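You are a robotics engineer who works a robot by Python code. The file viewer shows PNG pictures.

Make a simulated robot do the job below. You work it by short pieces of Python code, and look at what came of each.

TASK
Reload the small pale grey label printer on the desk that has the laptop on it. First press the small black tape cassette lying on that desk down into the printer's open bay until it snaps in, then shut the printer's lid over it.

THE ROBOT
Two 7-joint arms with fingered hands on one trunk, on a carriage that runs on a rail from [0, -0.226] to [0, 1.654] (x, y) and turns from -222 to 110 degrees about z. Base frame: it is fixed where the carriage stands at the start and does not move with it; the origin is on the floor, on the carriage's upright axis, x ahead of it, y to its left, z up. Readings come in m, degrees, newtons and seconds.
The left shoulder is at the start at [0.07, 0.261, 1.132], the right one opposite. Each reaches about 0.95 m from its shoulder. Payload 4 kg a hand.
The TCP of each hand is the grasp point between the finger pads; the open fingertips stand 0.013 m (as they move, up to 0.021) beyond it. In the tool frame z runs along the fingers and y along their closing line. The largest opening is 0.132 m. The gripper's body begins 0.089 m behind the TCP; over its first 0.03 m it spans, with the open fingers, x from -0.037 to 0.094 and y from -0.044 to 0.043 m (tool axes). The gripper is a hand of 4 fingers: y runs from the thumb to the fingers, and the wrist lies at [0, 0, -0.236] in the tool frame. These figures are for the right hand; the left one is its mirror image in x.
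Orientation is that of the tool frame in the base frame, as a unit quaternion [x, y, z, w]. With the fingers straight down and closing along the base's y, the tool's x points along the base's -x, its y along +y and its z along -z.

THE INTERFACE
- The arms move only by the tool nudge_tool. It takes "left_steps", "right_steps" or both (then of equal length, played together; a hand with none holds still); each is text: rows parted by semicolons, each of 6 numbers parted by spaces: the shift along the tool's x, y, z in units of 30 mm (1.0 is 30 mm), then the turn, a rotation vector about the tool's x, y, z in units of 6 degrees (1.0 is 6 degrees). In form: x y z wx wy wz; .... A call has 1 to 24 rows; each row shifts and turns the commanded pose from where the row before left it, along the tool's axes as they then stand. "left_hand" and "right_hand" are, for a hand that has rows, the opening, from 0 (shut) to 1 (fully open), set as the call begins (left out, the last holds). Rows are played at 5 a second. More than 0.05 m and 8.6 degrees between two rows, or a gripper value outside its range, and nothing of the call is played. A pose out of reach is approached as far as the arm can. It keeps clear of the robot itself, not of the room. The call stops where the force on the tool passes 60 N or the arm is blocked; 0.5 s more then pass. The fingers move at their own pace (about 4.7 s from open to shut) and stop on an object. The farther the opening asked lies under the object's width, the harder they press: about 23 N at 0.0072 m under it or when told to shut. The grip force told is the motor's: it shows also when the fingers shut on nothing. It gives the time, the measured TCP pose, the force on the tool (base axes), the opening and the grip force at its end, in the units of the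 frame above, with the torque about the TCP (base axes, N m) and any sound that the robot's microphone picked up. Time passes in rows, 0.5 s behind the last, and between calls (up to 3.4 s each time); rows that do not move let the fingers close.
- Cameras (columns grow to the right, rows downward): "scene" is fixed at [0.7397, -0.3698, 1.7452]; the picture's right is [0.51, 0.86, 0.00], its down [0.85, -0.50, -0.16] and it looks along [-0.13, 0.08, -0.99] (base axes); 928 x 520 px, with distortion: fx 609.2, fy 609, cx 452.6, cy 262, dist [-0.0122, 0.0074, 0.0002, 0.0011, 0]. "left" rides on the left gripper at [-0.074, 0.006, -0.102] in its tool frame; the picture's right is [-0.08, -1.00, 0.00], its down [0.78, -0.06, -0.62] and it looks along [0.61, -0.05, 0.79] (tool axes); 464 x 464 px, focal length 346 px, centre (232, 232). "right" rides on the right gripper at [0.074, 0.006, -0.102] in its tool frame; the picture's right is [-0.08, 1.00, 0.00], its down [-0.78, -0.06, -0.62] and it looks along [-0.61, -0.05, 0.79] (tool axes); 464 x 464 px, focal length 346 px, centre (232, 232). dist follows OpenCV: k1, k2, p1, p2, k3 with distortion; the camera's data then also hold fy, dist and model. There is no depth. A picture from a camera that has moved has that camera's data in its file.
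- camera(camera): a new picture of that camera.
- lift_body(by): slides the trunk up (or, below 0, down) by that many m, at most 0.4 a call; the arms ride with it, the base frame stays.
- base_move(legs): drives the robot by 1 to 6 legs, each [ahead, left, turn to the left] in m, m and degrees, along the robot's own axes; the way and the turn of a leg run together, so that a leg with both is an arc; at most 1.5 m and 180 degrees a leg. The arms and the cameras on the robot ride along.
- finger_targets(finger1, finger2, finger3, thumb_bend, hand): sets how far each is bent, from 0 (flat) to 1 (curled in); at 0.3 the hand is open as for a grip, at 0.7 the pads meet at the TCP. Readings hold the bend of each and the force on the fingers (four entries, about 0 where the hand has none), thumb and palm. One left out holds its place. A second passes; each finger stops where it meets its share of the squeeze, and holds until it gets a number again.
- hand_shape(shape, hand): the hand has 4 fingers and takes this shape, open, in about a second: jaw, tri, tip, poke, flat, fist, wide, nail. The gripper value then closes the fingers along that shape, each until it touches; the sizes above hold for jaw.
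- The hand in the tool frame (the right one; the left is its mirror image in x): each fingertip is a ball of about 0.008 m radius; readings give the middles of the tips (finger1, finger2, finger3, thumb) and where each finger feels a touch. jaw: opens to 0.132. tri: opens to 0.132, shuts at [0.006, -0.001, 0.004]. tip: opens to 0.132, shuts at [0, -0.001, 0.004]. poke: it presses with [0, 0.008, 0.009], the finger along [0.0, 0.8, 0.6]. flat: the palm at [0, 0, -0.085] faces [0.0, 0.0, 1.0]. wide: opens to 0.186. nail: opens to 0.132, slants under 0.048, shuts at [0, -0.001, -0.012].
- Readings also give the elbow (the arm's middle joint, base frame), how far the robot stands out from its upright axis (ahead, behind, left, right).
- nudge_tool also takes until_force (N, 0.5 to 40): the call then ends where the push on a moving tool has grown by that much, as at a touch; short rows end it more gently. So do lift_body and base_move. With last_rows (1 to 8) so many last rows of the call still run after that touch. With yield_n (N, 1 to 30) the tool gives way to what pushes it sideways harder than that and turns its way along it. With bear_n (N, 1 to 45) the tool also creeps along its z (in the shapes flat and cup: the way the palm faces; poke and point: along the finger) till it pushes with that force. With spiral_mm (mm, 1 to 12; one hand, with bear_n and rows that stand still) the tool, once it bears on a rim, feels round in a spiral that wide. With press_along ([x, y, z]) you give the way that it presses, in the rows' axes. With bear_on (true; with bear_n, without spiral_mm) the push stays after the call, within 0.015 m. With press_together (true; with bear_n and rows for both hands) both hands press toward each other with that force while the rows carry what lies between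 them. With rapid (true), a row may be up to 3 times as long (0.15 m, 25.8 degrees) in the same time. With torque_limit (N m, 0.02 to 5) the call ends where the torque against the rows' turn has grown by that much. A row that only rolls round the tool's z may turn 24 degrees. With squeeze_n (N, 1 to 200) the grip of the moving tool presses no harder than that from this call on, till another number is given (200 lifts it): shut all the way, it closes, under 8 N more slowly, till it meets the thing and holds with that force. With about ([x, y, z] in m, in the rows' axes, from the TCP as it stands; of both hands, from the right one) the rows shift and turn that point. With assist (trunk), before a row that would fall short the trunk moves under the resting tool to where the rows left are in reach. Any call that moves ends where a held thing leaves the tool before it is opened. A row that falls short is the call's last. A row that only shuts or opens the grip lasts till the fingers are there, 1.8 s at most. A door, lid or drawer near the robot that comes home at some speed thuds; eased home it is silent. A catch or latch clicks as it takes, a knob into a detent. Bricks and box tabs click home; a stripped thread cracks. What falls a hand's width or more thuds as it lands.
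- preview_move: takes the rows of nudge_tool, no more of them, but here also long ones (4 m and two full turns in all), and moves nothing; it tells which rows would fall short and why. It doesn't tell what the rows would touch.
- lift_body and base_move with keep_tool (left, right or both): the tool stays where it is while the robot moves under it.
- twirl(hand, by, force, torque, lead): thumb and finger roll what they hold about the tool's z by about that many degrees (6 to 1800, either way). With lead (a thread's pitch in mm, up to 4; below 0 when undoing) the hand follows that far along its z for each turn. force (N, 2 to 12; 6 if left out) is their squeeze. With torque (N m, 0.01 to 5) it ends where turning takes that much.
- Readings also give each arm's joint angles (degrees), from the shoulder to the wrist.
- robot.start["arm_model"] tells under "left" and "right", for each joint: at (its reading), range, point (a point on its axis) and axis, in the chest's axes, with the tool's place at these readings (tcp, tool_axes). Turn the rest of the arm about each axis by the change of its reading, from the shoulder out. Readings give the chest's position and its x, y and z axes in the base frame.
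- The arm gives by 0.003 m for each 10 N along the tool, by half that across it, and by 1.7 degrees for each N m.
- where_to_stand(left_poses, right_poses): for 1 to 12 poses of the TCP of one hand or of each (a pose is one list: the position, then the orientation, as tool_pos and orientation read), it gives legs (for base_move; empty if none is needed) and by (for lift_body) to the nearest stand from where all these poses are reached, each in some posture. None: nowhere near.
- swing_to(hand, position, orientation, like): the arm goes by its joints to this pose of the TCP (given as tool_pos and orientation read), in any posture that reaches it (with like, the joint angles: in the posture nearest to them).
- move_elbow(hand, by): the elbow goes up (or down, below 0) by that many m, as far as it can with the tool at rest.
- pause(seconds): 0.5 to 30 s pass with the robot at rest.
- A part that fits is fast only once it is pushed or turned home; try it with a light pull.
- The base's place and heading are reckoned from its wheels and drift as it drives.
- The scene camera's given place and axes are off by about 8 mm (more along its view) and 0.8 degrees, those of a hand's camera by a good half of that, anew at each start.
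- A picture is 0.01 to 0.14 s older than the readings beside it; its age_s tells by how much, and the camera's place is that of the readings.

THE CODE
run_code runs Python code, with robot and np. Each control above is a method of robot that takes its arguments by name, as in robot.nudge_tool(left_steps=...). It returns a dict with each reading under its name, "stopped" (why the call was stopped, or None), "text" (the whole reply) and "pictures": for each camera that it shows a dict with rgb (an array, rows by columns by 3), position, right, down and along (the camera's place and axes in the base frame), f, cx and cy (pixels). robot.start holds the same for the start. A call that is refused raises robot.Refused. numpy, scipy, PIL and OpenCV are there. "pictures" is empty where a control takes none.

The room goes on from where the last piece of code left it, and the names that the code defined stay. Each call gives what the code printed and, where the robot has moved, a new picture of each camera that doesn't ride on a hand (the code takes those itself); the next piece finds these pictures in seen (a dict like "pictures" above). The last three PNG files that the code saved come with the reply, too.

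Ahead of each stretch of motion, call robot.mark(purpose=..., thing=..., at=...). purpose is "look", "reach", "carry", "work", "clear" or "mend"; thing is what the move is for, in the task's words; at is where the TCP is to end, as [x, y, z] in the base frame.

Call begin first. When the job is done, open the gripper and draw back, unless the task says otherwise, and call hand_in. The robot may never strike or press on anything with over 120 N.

Request:
begin()

```text
The code runs in /workdir/runs/start0.
time_s: 0.0
left_tool_pos: [0.5877, -0.0516, 1.1733]
left_orientation: [0.0, 1.0, 0.0, 0.0]
left_contact_force: [0.0, -1.0, -0.4]
left_wrist_torque: [0.01, -0.03, 0.04]
left_gripper_width: 0.1318
left_grasp_force: 0.0
left_shape: jaw
left_bend: [0.3, 0.3, 0.3, 0.3]
left_finger forces: [0.0, 0.0, 0.0, 0.1, 0.0, 0.1]
left_fingertips: [[-0.0232, 0.0746, 0.0046], [0.0005, 0.0738, 0.0056], [0.0231, 0.0736, 0.0053], [0.0001, -0.0763, 0.0036]]
left_joint angles: [112.6, -5.5, -79.5, 38.2, -81.7, 112.5, -42.6]
left_elbow: [0.4076, 0.194, 1.2806]
right_tool_pos: [0.3243, -0.446, 1.0378]
right_orientation: [0.0, 1.0, 0.0, 0.0]
right_contact_force: [0.2, 0.0, -0.7]
right_wrist_torque: [0.02, -0.02, 0.05]
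right_gripper_width: 0.1319
right_grasp_force: 0.1
right_shape: jaw
right_bend: [0.3, 0.3, 0.3, 0.3]
right_finger forces: [0.0, 0.1, 0.0, 0.0, 0.1, 0.0]
right_fingertips: [[0.0225, 0.0734, 0.0049], [-0.0004, 0.0742, 0.0049], [-0.023, 0.0737, 0.0045], [0.0005, -0.0755, 0.0043]]
right_joint angles: [-12.9, 87.0, 40.7, 121.1, -77.5, 115.2, 122.5]
right_elbow: [0.0938, -0.6326, 1.1283]
trunk travel left (down, up): [-0.609, 0.331]
robot x, y, heading: [-0.0015, -0.0017, -0.0]
stands out: [0.69, 0.219, 1.865, 0.704]
chest position: [0.0, 0.0007, 1.1333]
chest axes: [[1.0, 0.0, 0.0], [0.0, 1.0, 0.0], [0.0, 0.0, 1.0]]
at 0 s; pictures: scene
```

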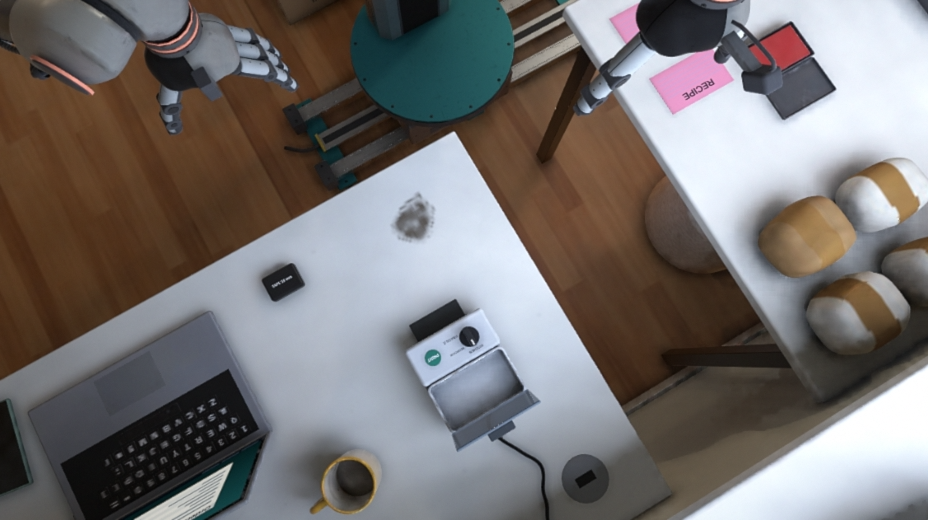

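```python
from PIL import Image
import cv2, json
print(robot.start.keys())
print(robot.start["arm_model"])
s=robot.camera(camera="scene")
P=s["pictures"]["scene"]
print({k:v for k,v in P.items() if k!='rgb'})
Image.fromarray(P['rgb']).save('scene0.png')
def crop(P,x0,y0,x1,y1,k,name):
    im=Image.fromarray(P['rgb']).crop((x0,y0,x1,y1)).resize(((x1-x0)*k,(y1-y0)*k),Image.BICUBIC); im.save(name)
S0=P
crop(P,380,280,570,470,5,'a.png')
l=robot.camera(camera="left")["pictures"]["left"]; r=robot.camera(camera="right")["pictures"]["right"]
L0=l;R0=r
Image.fromarray(np.hstack([l['rgb'],r['rgb']])).resize((1856,928),Image.BICUBIC).save('b.png')
print({k:v for k,v in r.items() if k!='rgb'})
print({k:v for k,v in l.items() if k!='rgb'})
crop(P,243,242,323,322,10,'c.png')
```

```text
dict_keys(['stopped', 'text', 'time_s', 'left_tool_pos', 'left_orientation', 'left_contact_force', 'left_wrist_torque', 'left_gripper_width', 'left_grasp_force', 'left_shape', 'left_bend', 'left_finger forces', 'left_fingertips', 'left_joint angles', 'left_elbow', 'right_tool_pos', 'right_orientation', 'right_contact_force', 'right_wrist_torque', 'right_gripper_width', 'right_grasp_force', 'right_shape', 'right_bend', 'right_finger forces', 'right_fingertips', 'right_joint angles', 'right_elbow', 'trunk travel left (down, up)', 'robot x, y, heading', 'stands out', 'chest position', 'chest axes', 'pictures', 'arm_model'])
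{'left': {'at': [112.6, -5.46, -79.51, 38.24, -81.71, 112.47, -42.56], 'range': [[-66.0, 170.0], [-23.0, 147.0], [-147.0, 147.0], [2.0, 144.0], [-164.0, 164.0], [-115.0, 115.0], [-172.0, 172.0]], 'point': [[0.07, 0.1879, 0.0], [0.07, 0.261, 0.0], [0.1727, 0.2504, 0.0428], [0.4075, 0.1949, 0.1467], [0.4953, 0.1452, 0.1913], [0.588, -0.0515, 0.2771], [0.588, -0.0515, 0.2221]], 'axis': [[0.0, -1.0, 0.0], [-0.3843, 0.0, 0.9232], [-0.919, 0.0951, -0.3826], [0.3619, -0.1811, -0.9144], [-0.6251, 0.6806, -0.3822], [0.7366, 0.6764, -0.0002], [0.0001, 0.0001, 1.0]], 'slides': [False, False, False, False, False, False, False], 'tcp': [0.588, -0.0515, 0.0408], 'tool_axes': [[-1.0, -0.0001, 0.0001], [-0.0001, 1.0, -0.0001], [-0.0001, -0.0001, -1.0]]}, 'right': {'at': [-12.88, 86.99, 40.68, 121.08, -77.48, 115.16, 122.46], 'range': [[-66.0, 170.0], [-23.0, 147.0], [-147.0, 147.0], [2.0, 144.0], [-164.0, 164.0], [-115.0, 115.0], [-172.0, 172.0]], 'point': [[0.07, -0.188, 0.0], [0.07, -0.2611, 0.0], [0.0687, -0.3727, -0.0057], [0.0934, -0.6342, -0.0045], [0.1881, -0.6101, 0.0466], [0.3248, -0.4463, 0.1421], [0.3248, -0.4463, 0.0871]], 'axis': [[0.0, -1.0, 0.0], [-0.9748, 0.0, 0.223], [-0.0117, -0.9986, -0.0512], [-0.4666, -0.0398, 0.8836], [0.7635, 0.4863, 0.425], [-0.5371, 0.8435, -0.0002], [0.0, -0.0003, -1.0]], 'slides': [False, False, False, False, False, False, False], 'tcp': [0.3248, -0.4463, -0.0943], 'tool_axes': [[-1.0, -0.0005, 0.0], [-0.0005, 1.0, -0.0003], [0.0, -0.0003, -1.0]]}}
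{'position': array([ 0.7397, -0.3698,  1.7452]), 'right': array([0.5072, 0.8618, 0.    ]), 'down': array([ 0.8514, -0.501 , -0.1554]), 'along': array([-0.1339,  0.0788, -0.9879]), 'f': 609.2, 'cx': 452.6, 'cy': 262.0, 'fy': 609.0, 'dist': array([-0.0122,  0.0074,  0.0002,  0.0011,  0.    ]), 'model': 'radial', 'age_s': 0.07}
{'position': array([ 0.2515, -0.4406,  1.1397]), 'right': array([7.65e-02, 9.97e-01, 8.00e-04]), 'down': array([ 0.7848, -0.0608,  0.6168]), 'along': array([ 0.6149, -0.0466, -0.7872]), 'f': 345.8, 'cx': 232.0, 'cy': 232.0, 'age_s': 0.033}
{'position': array([ 0.662 , -0.0451,  1.2739]), 'right': array([ 0.0776, -0.997 ,  0.0012]), 'down': array([-0.7843, -0.0602,  0.6175]), 'along': array([-0.6155, -0.0489, -0.7867]), 'f': 345.8, 'cx': 232.0, 'cy': 232.0, 'age_s': 0.021}
at 0 s; pictures: a.png, b.png, c.png
```

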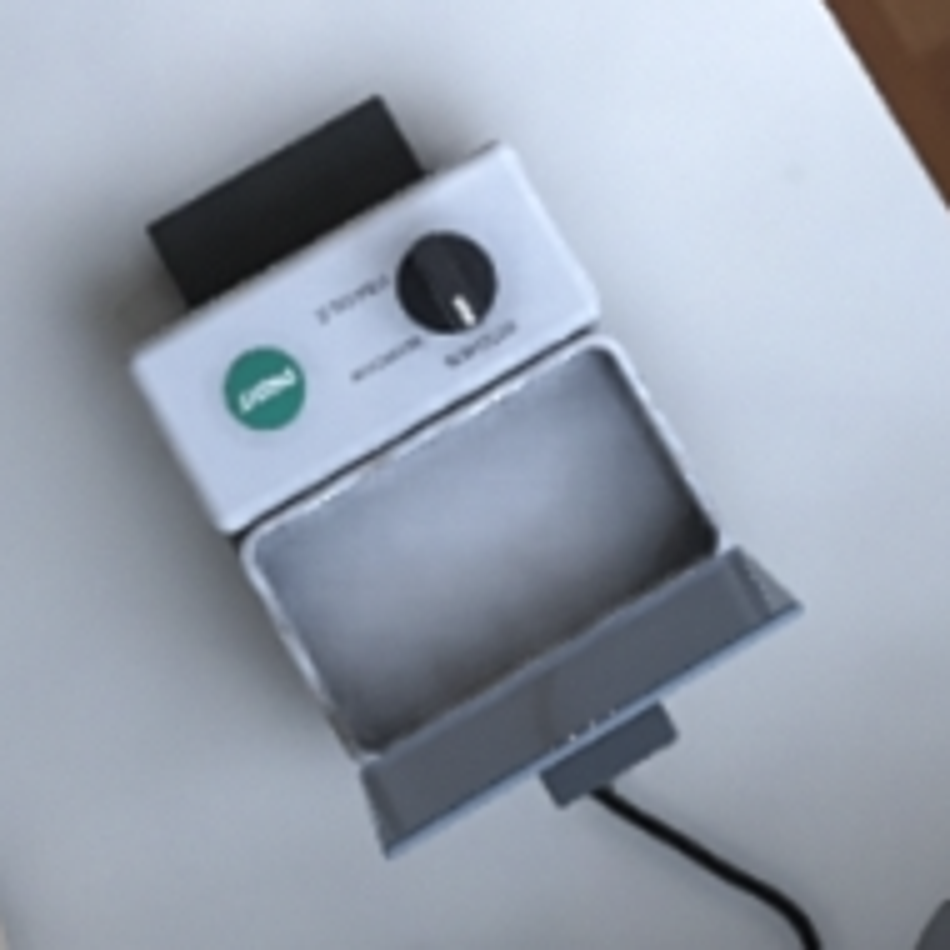

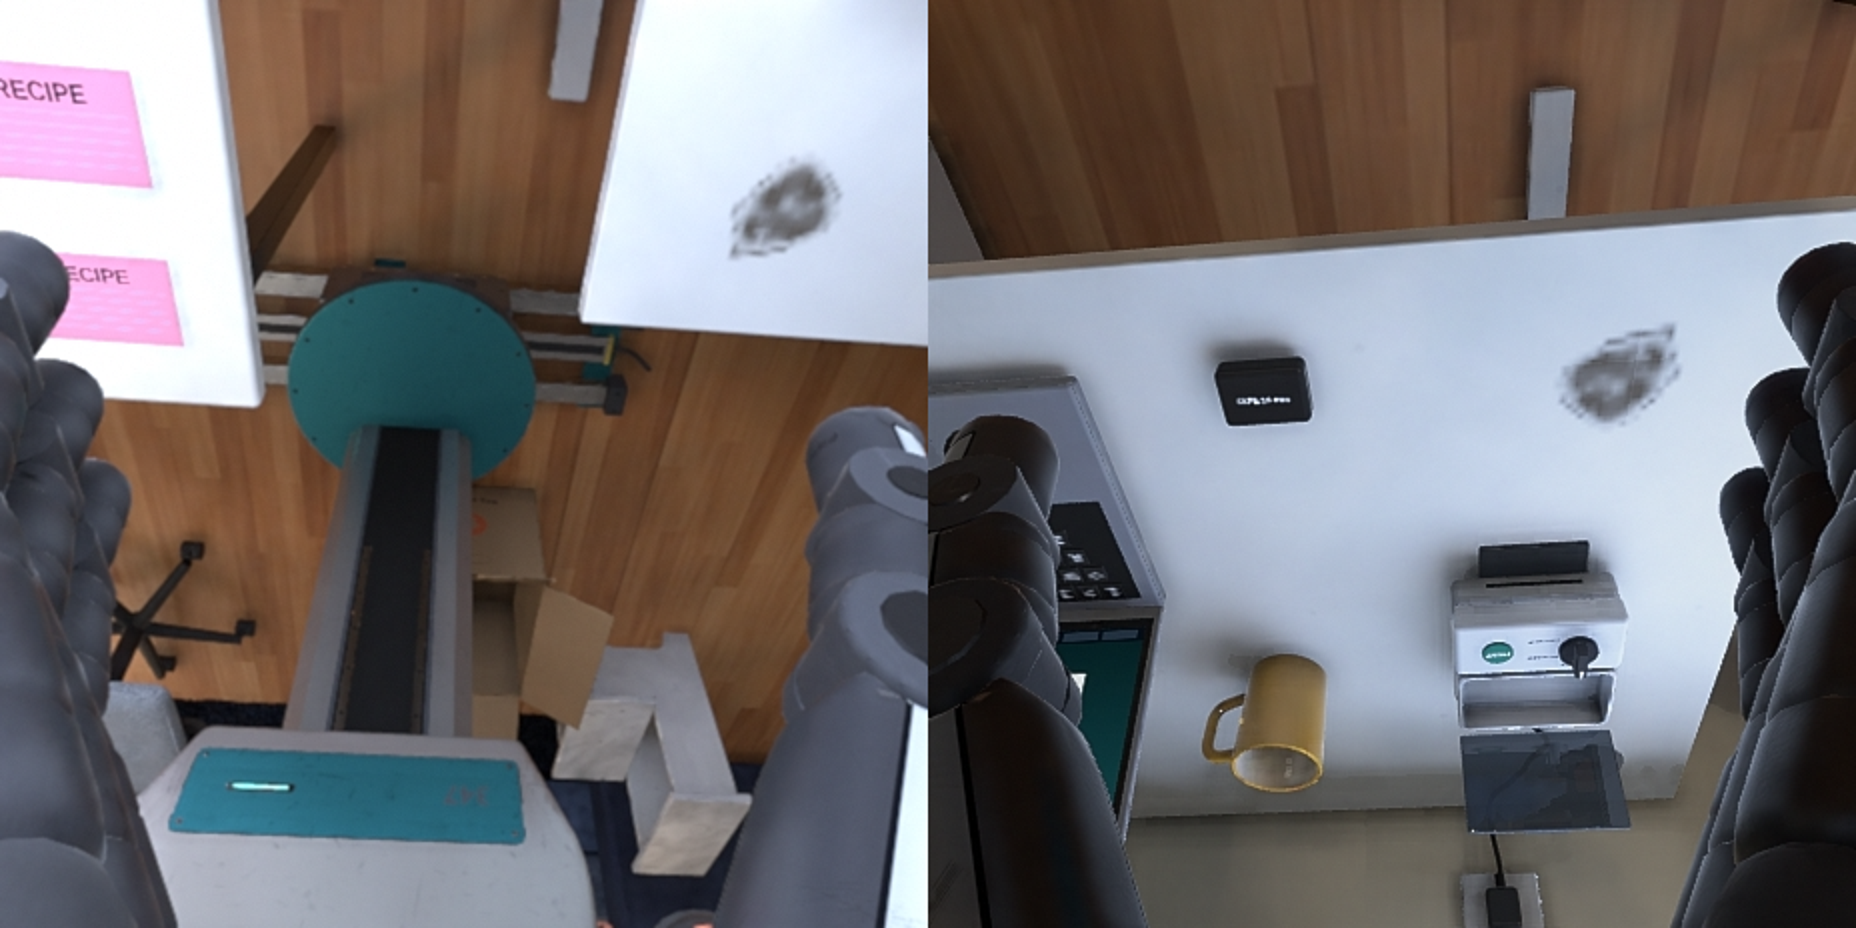

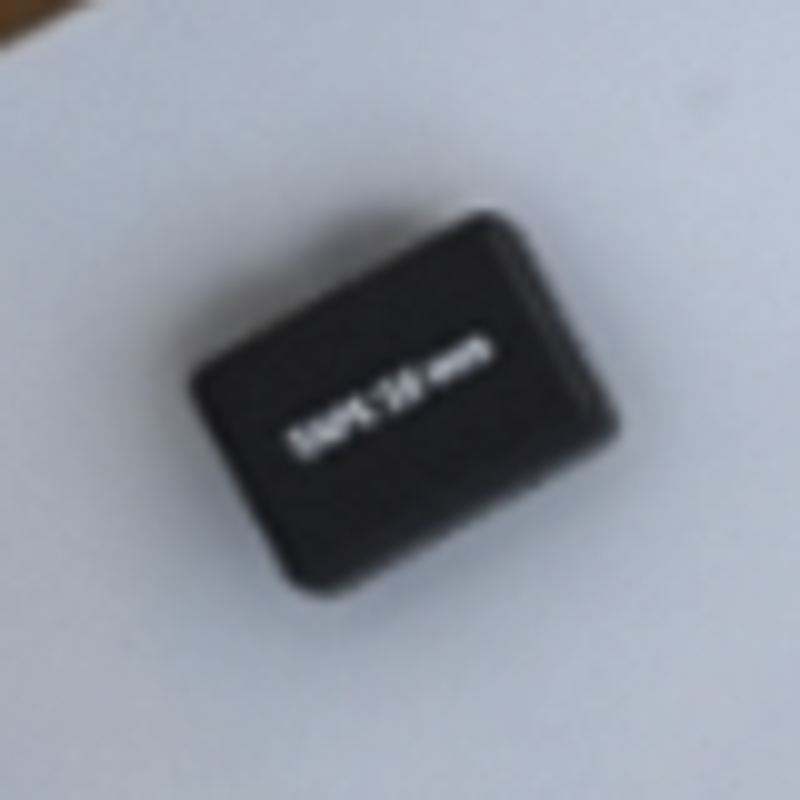

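```python
def grab(cam,n=4):
    ps=[robot.camera(camera=cam)["pictures"][cam] for _ in range(n)]
    P=dict(ps[0]); P['rgb']=np.mean([p['rgb'].astype(float) for p in ps],0).round().astype(np.uint8)
    return P
def crop(P,x0,y0,x1,y1,k,name,gamma=1.0,grid=10):
    a=P['rgb']
    if gamma!=1: a=(255*(a/255.)**gamma).astype(np.uint8)
    im=np.array(Image.fromarray(a).crop((x0,y0,x1,y1)).resize(((x1-x0)*k,(y1-y0)*k),Image.BICUBIC))
    if grid:
        for x in range((x0//grid+1)*grid,x1,grid):
            X=int((x-x0+0.5)*k); cv2.line(im,(X,0),(X,8),(255,0,0),1); cv2.putText(im,str(x),(X-12,20),0,0.35,(255,0,0),1)
        for y in range((y0//grid+1)*grid,y1,grid):
            Y=int((y-y0+0.5)*k); cv2.line(im,(0,Y),(8,Y),(255,0,0),1); cv2.putText(im,str(y),(10,Y+4),0,0.35,(255,0,0),1)
    Image.fromarray(im).save(name)
S0=grab('scene'); R0=grab('right')
crop(R0,245,260,365,430,7,'a.png',0.8)
crop(R0,130,160,210,230,12,'b.png',0.6)
crop(S0,395,290,555,460,6,'c.png',0.8)
```

```text
at 0 s; pictures: a.png, b.png, c.png
```

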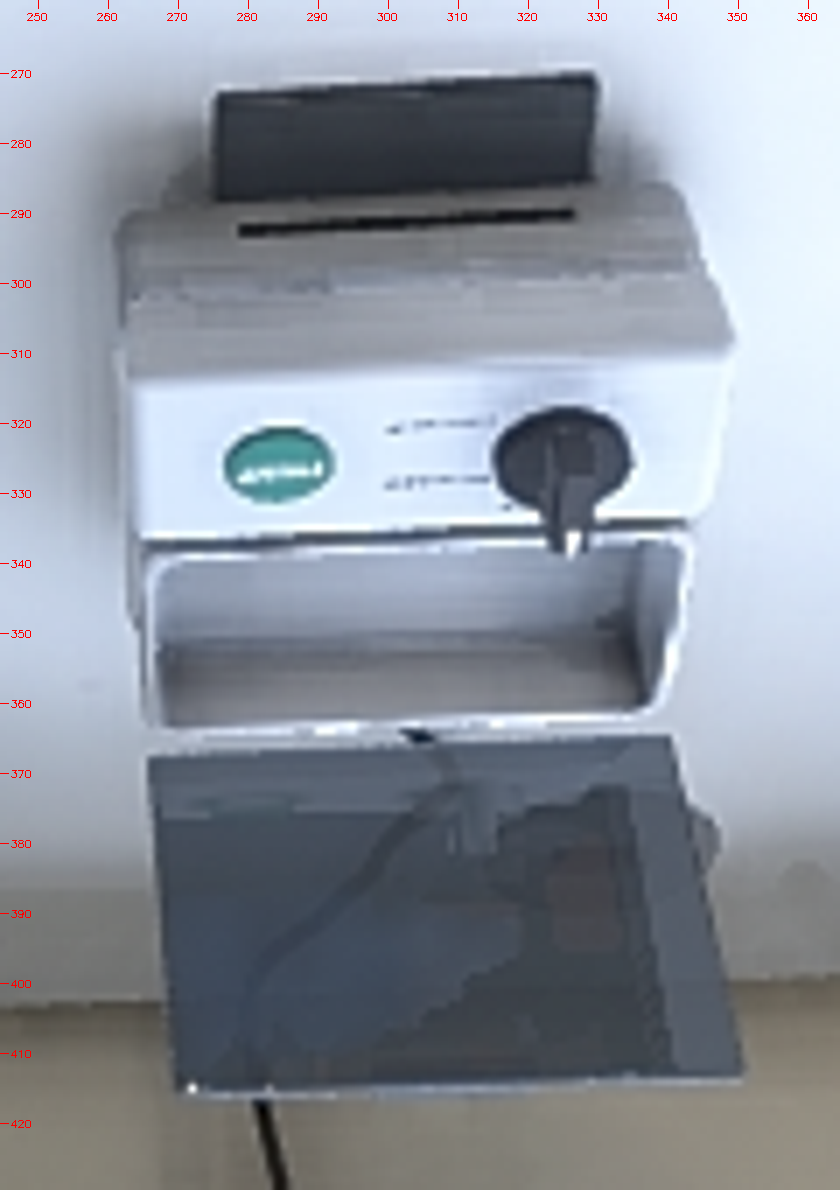

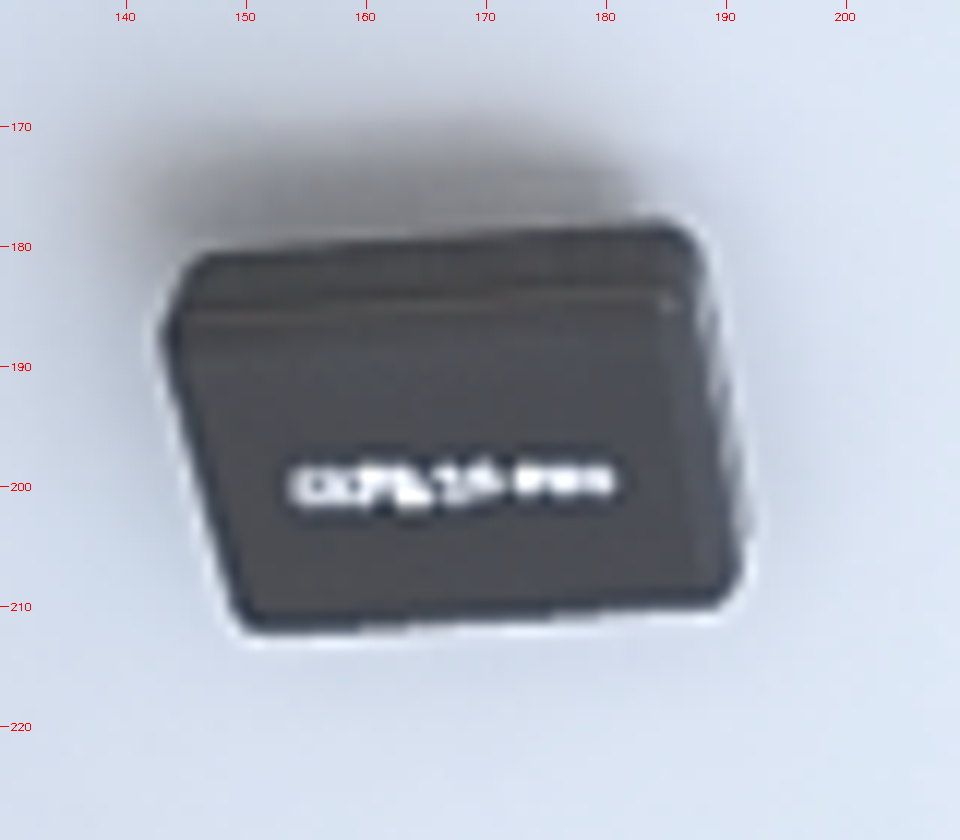

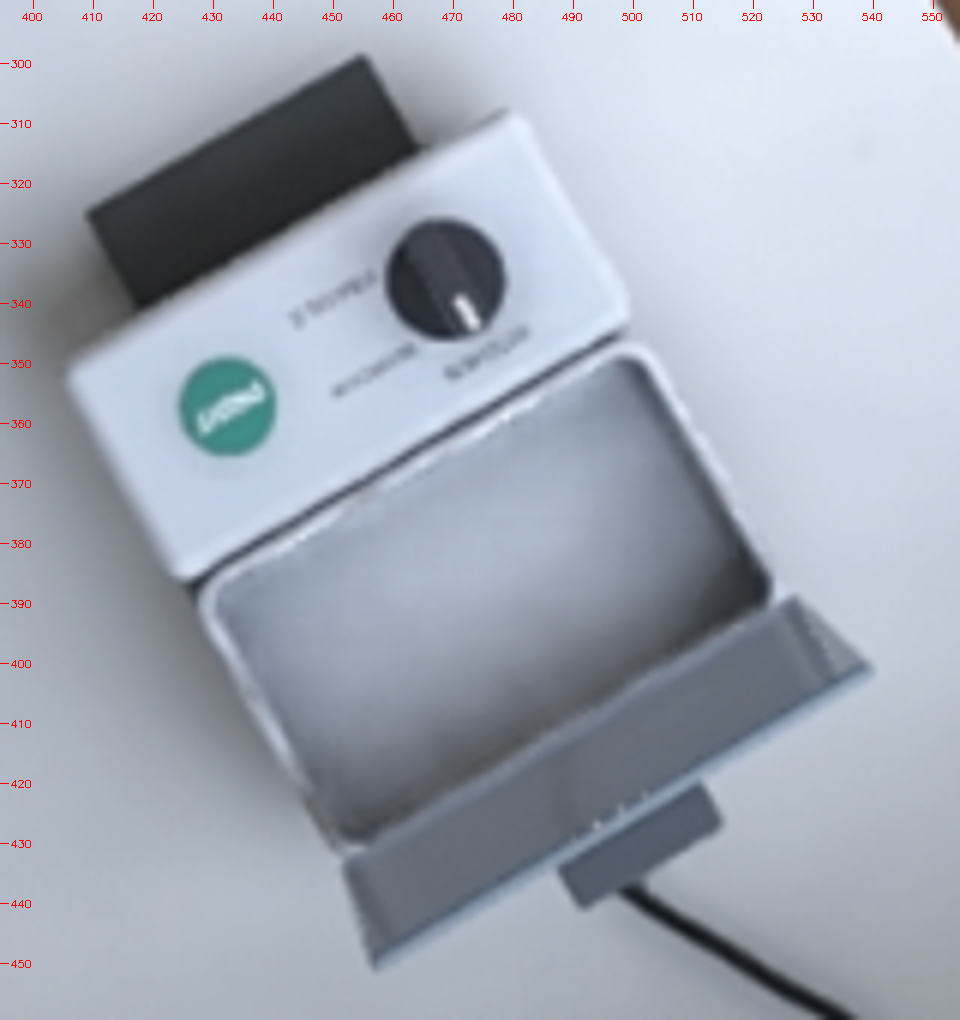

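```python
def ray(P,u,v):
    if 'dist' in P:
        K=np.array([[P['f'],0,P['cx']],[0,P.get('fy',P['f']),P['cy']],[0,0,1]])
        x,y=cv2.undistortPoints(np.array([[[u,v]]],float),K,np.array(P['dist']))[0,0]
    else: x,y=(u-P['cx'])/P['f'],(v-P['cy'])/P['f']
    d=x*np.array(P['right'])+y*np.array(P['down'])+np.array(P['along'])
    return np.array(P['position']),d/np.linalg.norm(d)
def tri(*obs):
    A=np.zeros((3,3));b=np.zeros(3);rs=[ray(*o) for o in obs]
    for o,d in rs:
        M=np.eye(3)-np.outer(d,d);A+=M;b+=M@o
    p=np.linalg.solve(A,b)
    return p,[np.linalg.norm(np.cross(p-o,d)) for o,d in rs]
def onz(P,u,v,z):
    o,d=ray(P,u,v); return o+d*(z-o[2])/d[2]
def proj(P,p):
    q=np.array(p)-np.array(P['position']); x=q@P['right']/(q@P['along']); y=q@P['down']/(q@P['along'])
    if 'dist' in P:
        k1,k2,p1,p2,k3=P['dist']; r2=x*x+y*y; f=1+k1*r2+k2*r2*r2+k3*r2**3
        x,y=x*f+2*p1*x*y+p2*(r2+2*x*x),y*f+p1*(r2+2*y*y)+2*p2*x*y
    return np.array([P['cx']+P['f']*x,P['cy']+P.get('fy',P['f'])*y])
np.set_printoptions(precision=4,suppress=True)
pairs={
'print btn':((432.5,357),(284.3,325.8)),
'tray -y':((408.7,325.2),(275.3,272.5)),
'tray +y':((455.3,298.3),(330,269.8)),
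'lid top -y':((457,451),(269.7,416)),
'lid top +y':((540.5,401),(351.3,413.5)),
'lid bot -y':((451.5,433),(265.7,367.7)),
'lid bot +y':((527,388.5),(340.3,364.7)),
'knob mark':((472.3,341.7),(326.3,337.3)),
'panel front -y':((405,352),(262.5,313.5)),
'panel front +y':((480.5,307.5),(349.5,310)),
'panel back -y':((424.5,387.5),(264,336.5)),
'panel back +y':((500.5,343),(345,333.5)),
'bay front -y':((427,389.5),(265,339)),
'bay front +y':((501,345.5),(344,335.5)),
'cass text':((281.5,281.5),(167.2,199.8)),
'stain':((413.5,218),(809.5-464,189.5)),
'dot':((313.5,251),(678.7-464,173.3)),
}
for k,(a,b) in pairs.items():
    p,e=tri((S0,*a),(R0,*b)); print(k,p,np.round(e,4))
print('stain L',tri((S0,413.5,218),(L0,393.5,104)), tri((R0,809.5-464,189.5),(L0,393.5,104)))
print('corner',tri((S0,454,131),(L0,291,159)))
```

```text
print btn [ 0.7227 -0.3937  0.7921] [0.0023 0.0023]
tray -y [ 0.6569 -0.4029  0.7356] [0.0025 0.0025]
tray +y [ 0.6573 -0.3142  0.7359] [0.0023 0.0023]
lid top -y [ 0.8522 -0.4263  0.8752] [0.0029 0.0029]
lid top +y [ 0.8527 -0.2918  0.8754] [0.0026 0.0026]
lid bot -y [ 0.8354 -0.426   0.7978] [0.0022 0.0022]
lid bot +y [ 0.8366 -0.2927  0.7974] [0.0029 0.0029]
knob mark [ 0.7336 -0.3292  0.8098] [0.0025 0.0025]
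panel front -y [ 0.6944 -0.4275  0.7875] [0.0017 0.0017]
panel front +y [ 0.6943 -0.2912  0.7891] [0.0013 0.0013]
panel back -y [ 0.7566 -0.4274  0.7869] [0.0028 0.0028]
panel back +y [ 0.7573 -0.2914  0.7878] [0.0026 0.0026]
bay front -y [ 0.7611 -0.4257  0.7887] [0.0026 0.0026]
bay front +y [ 0.761  -0.2929  0.789 ] [0.0026 0.0026]
cass text [ 0.4915 -0.5466  0.7554] [0.0023 0.0023]
stain [ 0.5044 -0.3075  0.7386] [0.0009 0.0009]
dot [ 0.4679 -0.4806  0.7359] [0.001 0.001]
stain L (array([ 0.5054, -0.3081,  0.7318]), [np.float64(0.0021923285389909633), np.float64(0.0021923285389910396)]) (array([ 0.5077, -0.306 ,  0.7344]), [np.float64(0.0010761540593066299), np.float64(0.0010761540593067435)])
corner (array([ 0.4019, -0.1684,  0.7267]), [np.float64(0.00053661028176183), np.float64(0.0005366102817618998)])
at 0 s; pictures: none, as the robot has not moved
```

```python
def onx(P,u,v,x):
    o,d=ray(P,u,v); return o+d*(x-o[0])/d[0]
print('rim back', onz(R0,300,362.3,0.789), onz(R0,300,364,0.789),'rim front',onz(R0,300,337,0.789),onz(R0,300,339,0.789))
for x in (0.825,0.83,0.835): print('floor',onx(R0,300,351.8,x),onx(R0,300,350,x))
for z in (0.75,0.755):
    print(z,[onz(R0,*p,z) for p in [(142.5,187),(188,184.5),(192,210),(149,212.7)]])
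print([onz(R0,*p,0.735) for p in [(145,180.7),(187.5,177.7)]])
print([onz(S0,243+p[0]/10-.5,242+p[1]/10-.5,0.753) for p in [(183,372),(480,203),(605,440),(305,612)]])
crop(S0,253,252,313,312,15,'a.png',0.5)
print(robot.where_to_stand(right_poses=[[0.4915,-0.5466,0.748,0,1,0,0],[0.797,-0.359,0.775,0,1,0,0],[0.797,-0.359,0.85,0,1,0,0]]))
```

```text
rim back [ 0.8368 -0.3606  0.789 ] [ 0.8425 -0.3603  0.789 ] rim front [ 0.7592 -0.364   0.789 ] [ 0.7649 -0.3638  0.789 ]
floor [ 0.825  -0.359   0.7751] [ 0.825  -0.3584  0.7714]
floor [ 0.83   -0.3582  0.7719] [ 0.83   -0.3577  0.7682]
floor [ 0.835  -0.3575  0.7687] [ 0.835  -0.3569  0.765 ]
0.75 [array([ 0.4729, -0.5739,  0.75  ]), array([ 0.4738, -0.5144,  0.75  ]), array([ 0.5137, -0.5151,  0.75  ]), array([ 0.5136, -0.5746,  0.75  ])]
0.755 [array([ 0.4701, -0.5722,  0.755 ]), array([ 0.4709, -0.5134,  0.755 ]), array([ 0.5103, -0.5142,  0.755 ]), array([ 0.5102, -0.5728,  0.755 ])]
[array([ 0.4722, -0.5734,  0.735 ]), array([ 0.472 , -0.5163,  0.735 ])]
[array([ 0.4691, -0.5767,  0.753 ]), array([ 0.4691, -0.5212,  0.753 ]), array([ 0.5143, -0.522 ,  0.753 ]), array([ 0.5143, -0.5778,  0.753 ])]
{'stopped': None, 'text': 'legs: [[0.0, -0.1498, 0.0], [0.0, 0.0, 60.0]]\nby: 0.0', 'legs': [[0.0, -0.1498, 0.0], [0.0, 0.0, 60.0]], 'by': 0.0, 'pictures': {}}
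at 0 s; pictures: scene, a.png
```

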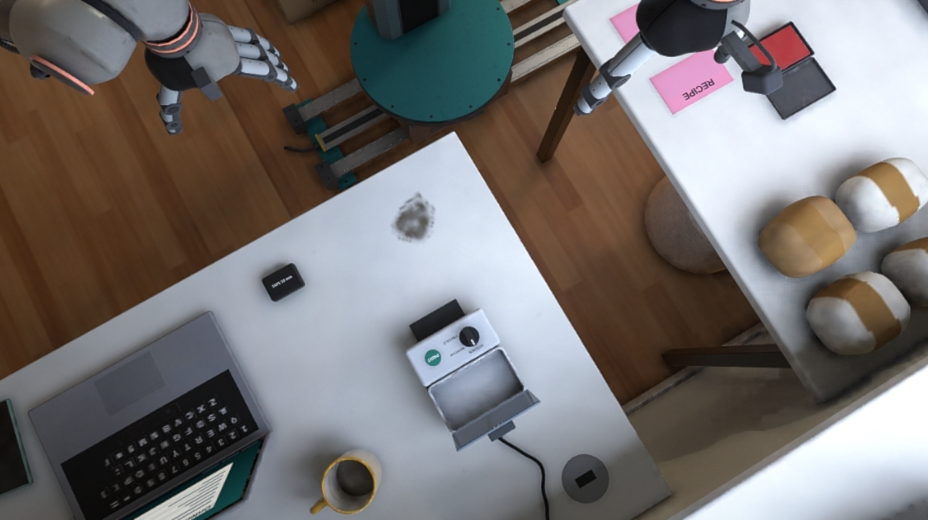

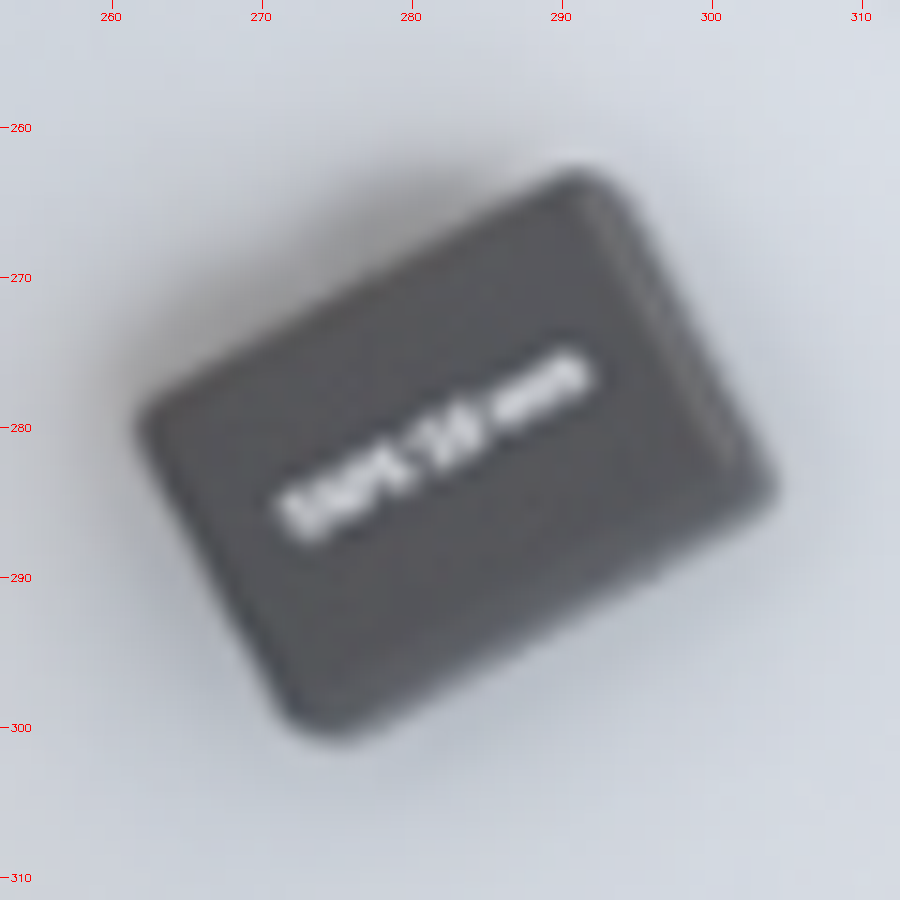

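```python
from scipy.spatial.transform import Rotation as Rot, Slerp
from scipy.optimize import least_squares
AM=robot.start['arm_model']['right']
def fk(q):
    R=np.eye(3);t=np.zeros(3);el=None
    for i in range(7):
        a=np.array(AM['axis'][i]);p=np.array(AM['point'][i])
        if i==3: el=R@p+t
        Ri=Rot.from_rotvec(a/np.linalg.norm(a)*np.radians(q[i]-AM['at'][i])).as_matrix()
        t=t+R@(p-Ri@p);R=R@Ri
    return R@np.array(AM['tcp'])+t,R@np.array(AM['tool_axes']).T,el
DOWN=Rot.from_quat([0,1,0,0])
def ori(tilt,yaw=0): return Rot.from_euler('z',yaw,degrees=True)*Rot.from_euler('y',-tilt,degrees=True)*DOWN
print(ori(12).as_matrix())
def ik(p,R,stand,q0):
    B=Rot.from_euler('z',stand[1],degrees=True);c=np.array([0,stand[0],1.1325])
    pl=B.inv().apply(np.array(p)-c);Rl=B.inv()*R
    lo,hi=np.array(AM['range']).T
    q0=np.clip(q0,lo+.1,hi-.1)
    def f(q):
        t,M,_=fk(q);return np.r_[(t-pl)*100,(Rot.from_matrix(M)*Rl.inv()).as_rotvec()*20,(q-q0)*0.001]
    s=least_squares(f,q0,bounds=(lo,hi));return s.x,np.linalg.norm(s.fun[:6]),B.apply(fk(s.x)[2])+c
for stand in [(-0.2,25),(-0.2,30),(-0.2,35)]:
    q=np.array(AM['at']);print(stand)
    for p in [(0.48,-0.546,0.85),(0.4915,-0.546,0.755),(0.79,-0.359,0.85),(0.797,-0.359,0.785),(0.88,-0.359,0.90),(0.88,-0.359,0.865),(0.78,-0.359,0.81)]:
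        q,e,el=ik(p,ori(12),stand,q);print(p,q.round(0),round(e,3),el)
print('other table',tri((S0,563,11),(L0,130,202)))
```

```text
[[-0.9781  0.      0.2079]
 [ 0.      1.      0.    ]
 [-0.2079  0.     -0.9781]]
(-0.2, 25)
(0.48, -0.546, 0.85) [ -39.   50.   56.  131. -115.  106.  119.] 0.0 [ 0.1891 -0.733   0.95  ]
(0.4915, -0.546, 0.755) [ -39.   45.   44.  125. -126.   93.  114.] 0.0 [ 0.1637 -0.7186  0.926 ]
(0.79, -0.359, 0.85) [  43.   32.    3.   79. -158.  113.  104.] 0.001 [ 0.473  -0.4846  0.9222]
(0.797, -0.359, 0.785) [  39.   30.    3.   74. -159.  104.  103.] 0.0 [ 0.4574 -0.4825  0.9009]
(0.88, -0.359, 0.9) [  64.   30.   -3.   50. -164.  104.   96.] 0.0 [ 0.5271 -0.448   1.0172]
(0.88, -0.359, 0.865) [  61.   30.   -2.   50. -164.  100.   96.] 0.0 [ 0.5211 -0.4489  1.0006]
(0.78, -0.359, 0.81) [  38.   32.    2.   80. -156.  108.  105.] 0.0 [ 0.4563 -0.495   0.904 ]
(-0.2, 30)
(0.48, -0.546, 0.85) [ -44.   42.   66.  132. -115.  108.  114.] 0.0 [ 0.1798 -0.7092  0.9364]
(0.4915, -0.546, 0.755) [ -44.   36.   53.  126. -126.   95.  109.] 0.0 [ 0.1515 -0.6914  0.9133]
(0.79, -0.359, 0.85) [  37.   36.   10.   83. -158.  115.  103.] 0.001 [ 0.4784 -0.4805  0.9105]
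(0.797, -0.359, 0.785) [  32.   34.   11.   79. -159.  106.  102.] 0.0 [ 0.4609 -0.4787  0.8889]
(0.88, -0.359, 0.9) [  57.   36.    4.   58. -164.  108.   95.] 0.0 [ 0.535  -0.4449  0.996 ]
(0.88, -0.359, 0.865) [  54.   35.    5.   57. -164.  104.   96.] 0.0 [ 0.5277 -0.4462  0.9793]
(0.78, -0.359, 0.81) [  32.   35.   11.   85. -157.  111.  104.] 0.0 [ 0.4597 -0.4877  0.8909]
(-0.2, 35)
(0.48, -0.546, 0.85) [ -48.   34.   74.  133. -115.  109.  109.] 0.0 [ 0.1696 -0.6858  0.93  ]
(0.4915, -0.546, 0.755) [ -47.   28.   61.  127. -126.   96.  104.] 0.0 [ 0.1411 -0.6636  0.9059]
(0.79, -0.359, 0.85) [-66. 107.  51.  80. -88.  66. 132.] 0.0 [ 0.5136 -0.5848  1.1686]
(0.797, -0.359, 0.785) [-66. 114.  35.  76. -80.  51. 130.] 0.0 [ 0.5318 -0.5538  1.1766]
(0.88, -0.359, 0.9) [-64. 121.  40.  56. -69.  65. 114.] 0.0 [ 0.5461 -0.5154  1.2018]
(0.88, -0.359, 0.865) [-66. 122.  35.  56. -64.  60. 113.] 0.0 [ 0.5503 -0.5079  1.1954]
(0.78, -0.359, 0.81) [-58. 112.  29.  82. -81.  54. 133.] 0.0 [ 0.5212 -0.5672  1.1931]
other table (array([0.3183, 0.104 , 0.7625]), [np.float64(0.003811594461415145), np.float64(0.003811594461415198)])
at 0 s; pictures: none, as the robot has not moved
```

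```python
def show(r,h='right'):
    global ST
    ST=r
    for k in ['stopped','time_s',h+'_tool_pos',h+'_orientation',h+'_contact_force',h+'_wrist_torque',h+'_gripper_width',h+'_grasp_force',h+'_finger forces',h+'_fingertips',h+'_joint angles',h+'_elbow','robot x, y, heading','chest position']:
        print(k,r.get(k))
    for k in r:
        if k not in robot.start: print('**',k,r[k])
robot.mark(purpose="reach",thing="tape cassette",at=[0.4915,-0.546,0.755])
th=np.radians(25); v=Rot.from_euler('z',-th/2).apply([0,-0.195,0])
r=robot.base_move(legs=[[float(v[0]),float(v[1]),25]]); print(r['text'])
r=robot.hand_shape(shape="tip",hand="right"); show(r)
R1=grab('right'); crop(R1,0,0,464,464,2,'a.png',grid=50)
```

```text
time_s: 2.1
left_tool_pos: [0.5545, 0.0065, 1.1738]
left_orientation: [-0.216, 0.976, 0.001, 0.0]
left_contact_force: [-0.5, -0.3, -0.7]
left_wrist_torque: [0.0, 0.0, -0.03]
left_gripper_width: 0.1318
left_grasp_force: 0.0
left_shape: jaw
left_bend: [0.3, 0.3, 0.3, 0.3]
left_finger forces: [0.1, 0.0, 0.1, 0.0, 0.0, 0.1]
left_fingertips: [[-0.0232, 0.0746, 0.0046], [0.0005, 0.0738, 0.0056], [0.0231, 0.0736, 0.0053], [0.0001, -0.0763, 0.0036]]
left_joint angles: [112.6, -5.5, -79.5, 38.2, -81.7, 112.5, -42.6]
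left_elbow: [0.2873, 0.1561, 1.2787]
right_tool_pos: [0.4836, -0.4622, 1.0382]
right_orientation: [-0.217, 0.976, 0.0, 0.0]
right_contact_force: [0.1, 0.1, -0.5]
right_wrist_torque: [0.02, -0.04, 0.0]
right_gripper_width: 0.1319
right_grasp_force: 0.1
right_shape: jaw
right_bend: [0.3, 0.3, 0.3, 0.3]
right_finger forces: [0.0, 0.1, 0.1, 0.0, 0.1, 0.0]
right_fingertips: [[0.0225, 0.0734, 0.0049], [-0.0004, 0.0742, 0.0049], [-0.023, 0.0737, 0.0045], [0.0005, -0.0755, 0.0043]]
right_joint angles: [-12.9, 87.0, 40.7, 121.1, -77.5, 115.2, 122.5]
right_elbow: [0.3548, -0.7313, 1.1284]
trunk travel left (down, up): [-0.609, 0.331]
robot x, y, heading: [0.0008, -0.1952, 24.7]
stands out: [0.981, 0.219, 1.917, 0.705]
chest position: [0.0017, -0.1949, 1.132]
chest axes: [[0.906, 0.4233, 0.0004], [-0.4233, 0.906, 0.0006], [-0.0001, -0.0007, 1.0]]
stopped None
time_s 3.0
right_tool_pos [0.4842, -0.4608, 1.0382]
right_orientation [-0.217, 0.976, 0.0, 0.0]
right_contact_force [-0.4, -0.4, -0.5]
right_wrist_torque [-0.02, 0.0, -0.01]
right_gripper_width 0.132
right_grasp_force 0.1
right_finger forces [0.0, 0.0, 0.0, 0.0, 0.0, 0.1]
right_fingertips [[0.0225, 0.0985, -0.0074], [-0.0004, 0.0742, 0.0049], [-0.023, 0.0981, -0.0082], [-0.0001, -0.0759, 0.004]]
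right_joint angles [-12.9, 87.0, 40.7, 121.1, -77.5, 115.2, 122.5]
right_elbow [0.3532, -0.7304, 1.1255]
robot x, y, heading [0.0008, -0.1955, 24.8]
chest position [0.0018, -0.1945, 1.132]
at 3 s; pictures: scene, a.png
```

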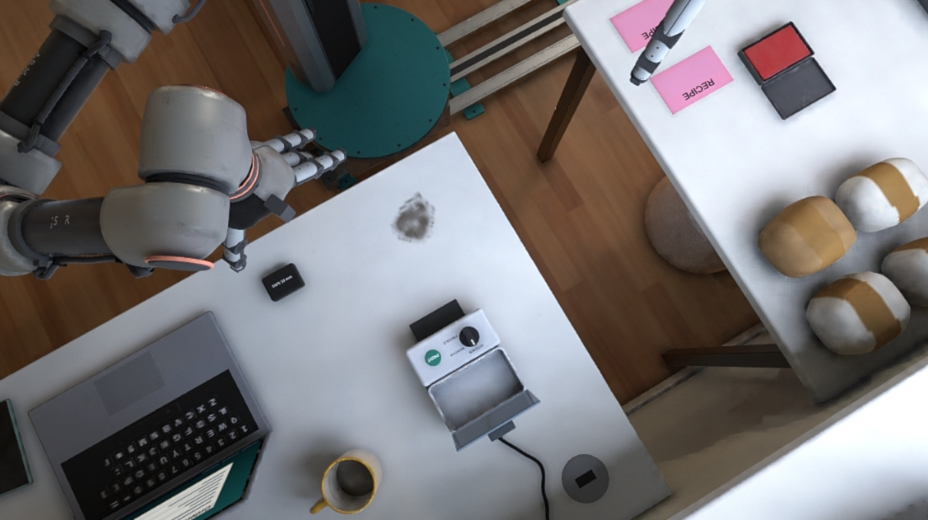

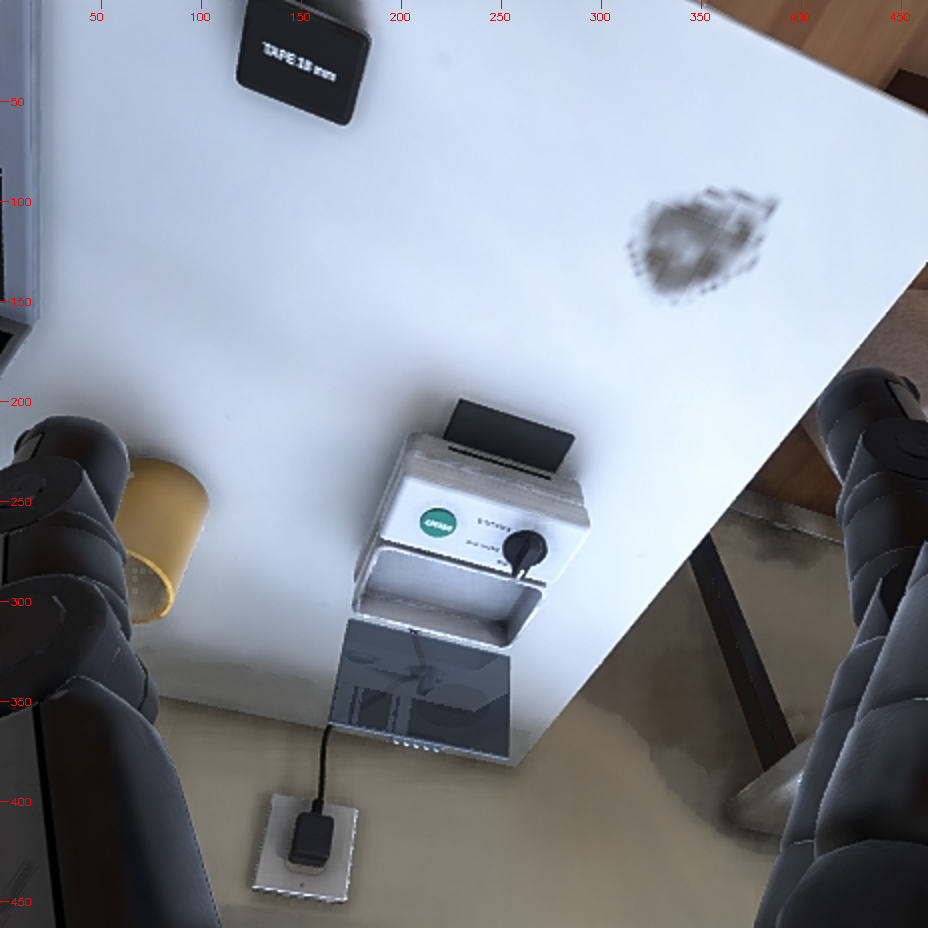

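```python
def cur(): return np.array(ST['right_tool_pos']),Rot.from_quat(ST['right_orientation'])
def rows_from(poses,start=None):
    p,R=start or cur(); out=[]
    for q,Q in poses:
        d=R.inv().apply(np.array(q)-p)/0.03; w=np.degrees((R.inv()*Q).as_rotvec())/6
        out.append(' '.join('%.4f'%x for x in np.r_[d,w])); p,R=np.array(q),Q
    return '; '.join(out)
def path(ctrl,Q,n,start=None,ease=True,rot_end=1.0):
    p,R=start or cur(); C=[p]+[np.array(c,float) for c in ctrl]
    sl=Slerp([0,1],Rot.concatenate([R,Q])); out=[]
    for i in range(1,n+1):
        t=i/n
        if ease: t=0.5*t+0.5*(3*t*t-2*t**3)
        D=list(C)
        while len(D)>1: D=[a*(1-t)+b*t for a,b in zip(D[:-1],D[1:])]
        out.append((D[0],sl(min(1,t/rot_end))))
    return out
print('text',tri((S0,281.5,281.5),(R0,167.2,199.8),(R1,149.2,30.5)), onz(R1,149.2,30.5,0.753))
print('btn',tri((S0,432.5,357),(R0,284.3,325.8),(R1,218.5,260.8)), onz(R1,218.5,260.8,0.792))
crop(R1,155,190,305,390,6,'a.png',0.9)
TILT=12
ps=path([[0.478,-0.546,0.93],[0.482,-0.546,0.815]],ori(TILT),10)
print(robot.preview_move(right_steps=rows_from(ps))['text'])
ps2=ps+[([0.4915,-0.546,0.757],ori(TILT)),([0.5,-0.54,0.85],ori(TILT)),([0.79,-0.359,0.86],ori(TILT)),([0.797,-0.359,0.785],ori(TILT)),([0.79,-0.359,0.915],ori(TILT)),([0.885,-0.359,0.915],ori(TILT)),([0.885,-0.359,0.87],ori(TILT)),([0.78,-0.359,0.81],ori(TILT))]
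print(robot.preview_move(right_steps=rows_from(ps2))['text'])
```

```text
text (array([ 0.4918, -0.5457,  0.7558]), [np.float64(0.003161276350253527), np.float64(0.0015865428272837045), np.float64(0.001695842762394688)]) [ 0.4929 -0.5445  0.753 ]
btn (array([ 0.7223, -0.3929,  0.7926]), [np.float64(0.0031500184854239078), np.float64(0.0015333643391152298), np.float64(0.001645150794427043)]) [ 0.7226 -0.3911  0.792 ]
every row is in reach
right fingertips at the last pose, as now bent (base frame): [[0.457, -0.448, 0.818], [0.482, -0.472, 0.81], [0.502, -0.448, 0.827], [0.482, -0.622, 0.811]]
every row is in reach
right fingertips at the last pose, as now bent (base frame): [[0.755, -0.262, 0.813], [0.78, -0.286, 0.805], [0.8, -0.262, 0.822], [0.78, -0.436, 0.806]]
at 3 s; pictures: scene, a.png
```

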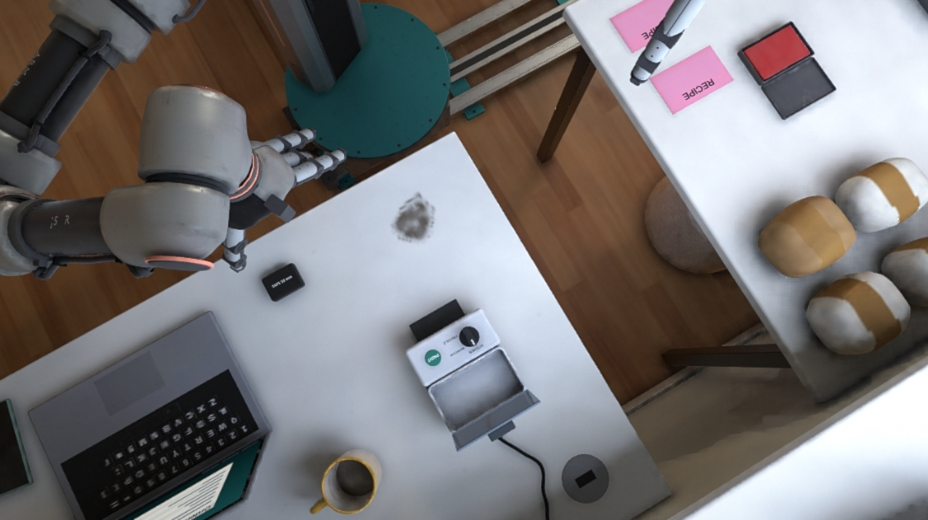

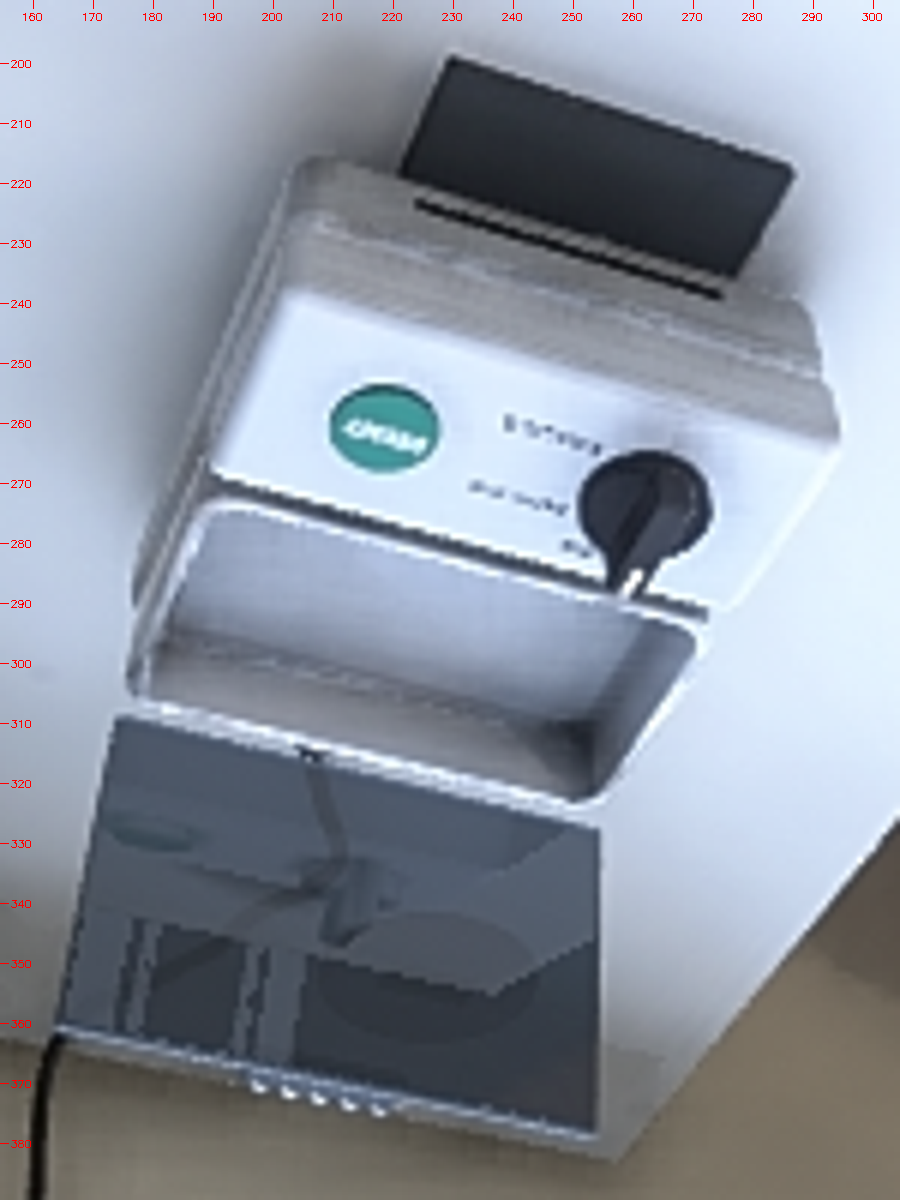

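```python
robot.mark(purpose="reach",thing="tape cassette",at=[0.492,-0.545,0.757])
ps=path([[0.480,-0.545,0.92],[0.485,-0.545,0.80]],ori(TILT),10)
r=robot.nudge_tool(right_steps=rows_from(ps),right_hand=0.082/0.132); show(r)
R2=grab('right'); crop(R2,0,0,464,464,2,'a.png',0.7,grid=50)
print({k:v for k,v in R2.items() if k!='rgb'})
```

```text
stopped None
time_s 5.5
right_tool_pos [0.4843, -0.5457, 0.7999]
right_orientation [-0.002, 0.994, -0.001, 0.105]
right_contact_force [-0.5, 0.8, 0.1]
right_wrist_torque [0.02, 0.04, 0.03]
right_gripper_width 0.0833
right_grasp_force 0.0
right_finger forces [0.0, 0.0, 0.0, 0.0, 0.0, 0.0]
right_fingertips [[0.023, 0.1036, -0.0127], [0.0001, 0.049, 0.0045], [-0.0228, 0.103, -0.0129], [-0.0002, -0.0504, 0.0037]]
right_joint angles [-48.0, 51.4, 52.2, 128.0, -117.5, 92.6, 119.5]
right_elbow [0.1708, -0.7399, 0.9733]
robot x, y, heading [0.0008, -0.1955, 24.8]
chest position [0.0018, -0.1945, 1.132]
** right joints allow a turn about the tool's z of [70.0, -300.0]
{'position': array([ 0.3914, -0.5386,  0.8846]), 'right': array([0.0744, 0.9971, 0.0125]), 'down': array([ 0.6405, -0.0574,  0.7658]), 'along': array([ 0.7643, -0.049 , -0.643 ]), 'f': 345.8, 'cx': 232.0, 'cy': 232.0, 'age_s': 0.044}
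at 6 s; pictures: scene, a.png
```

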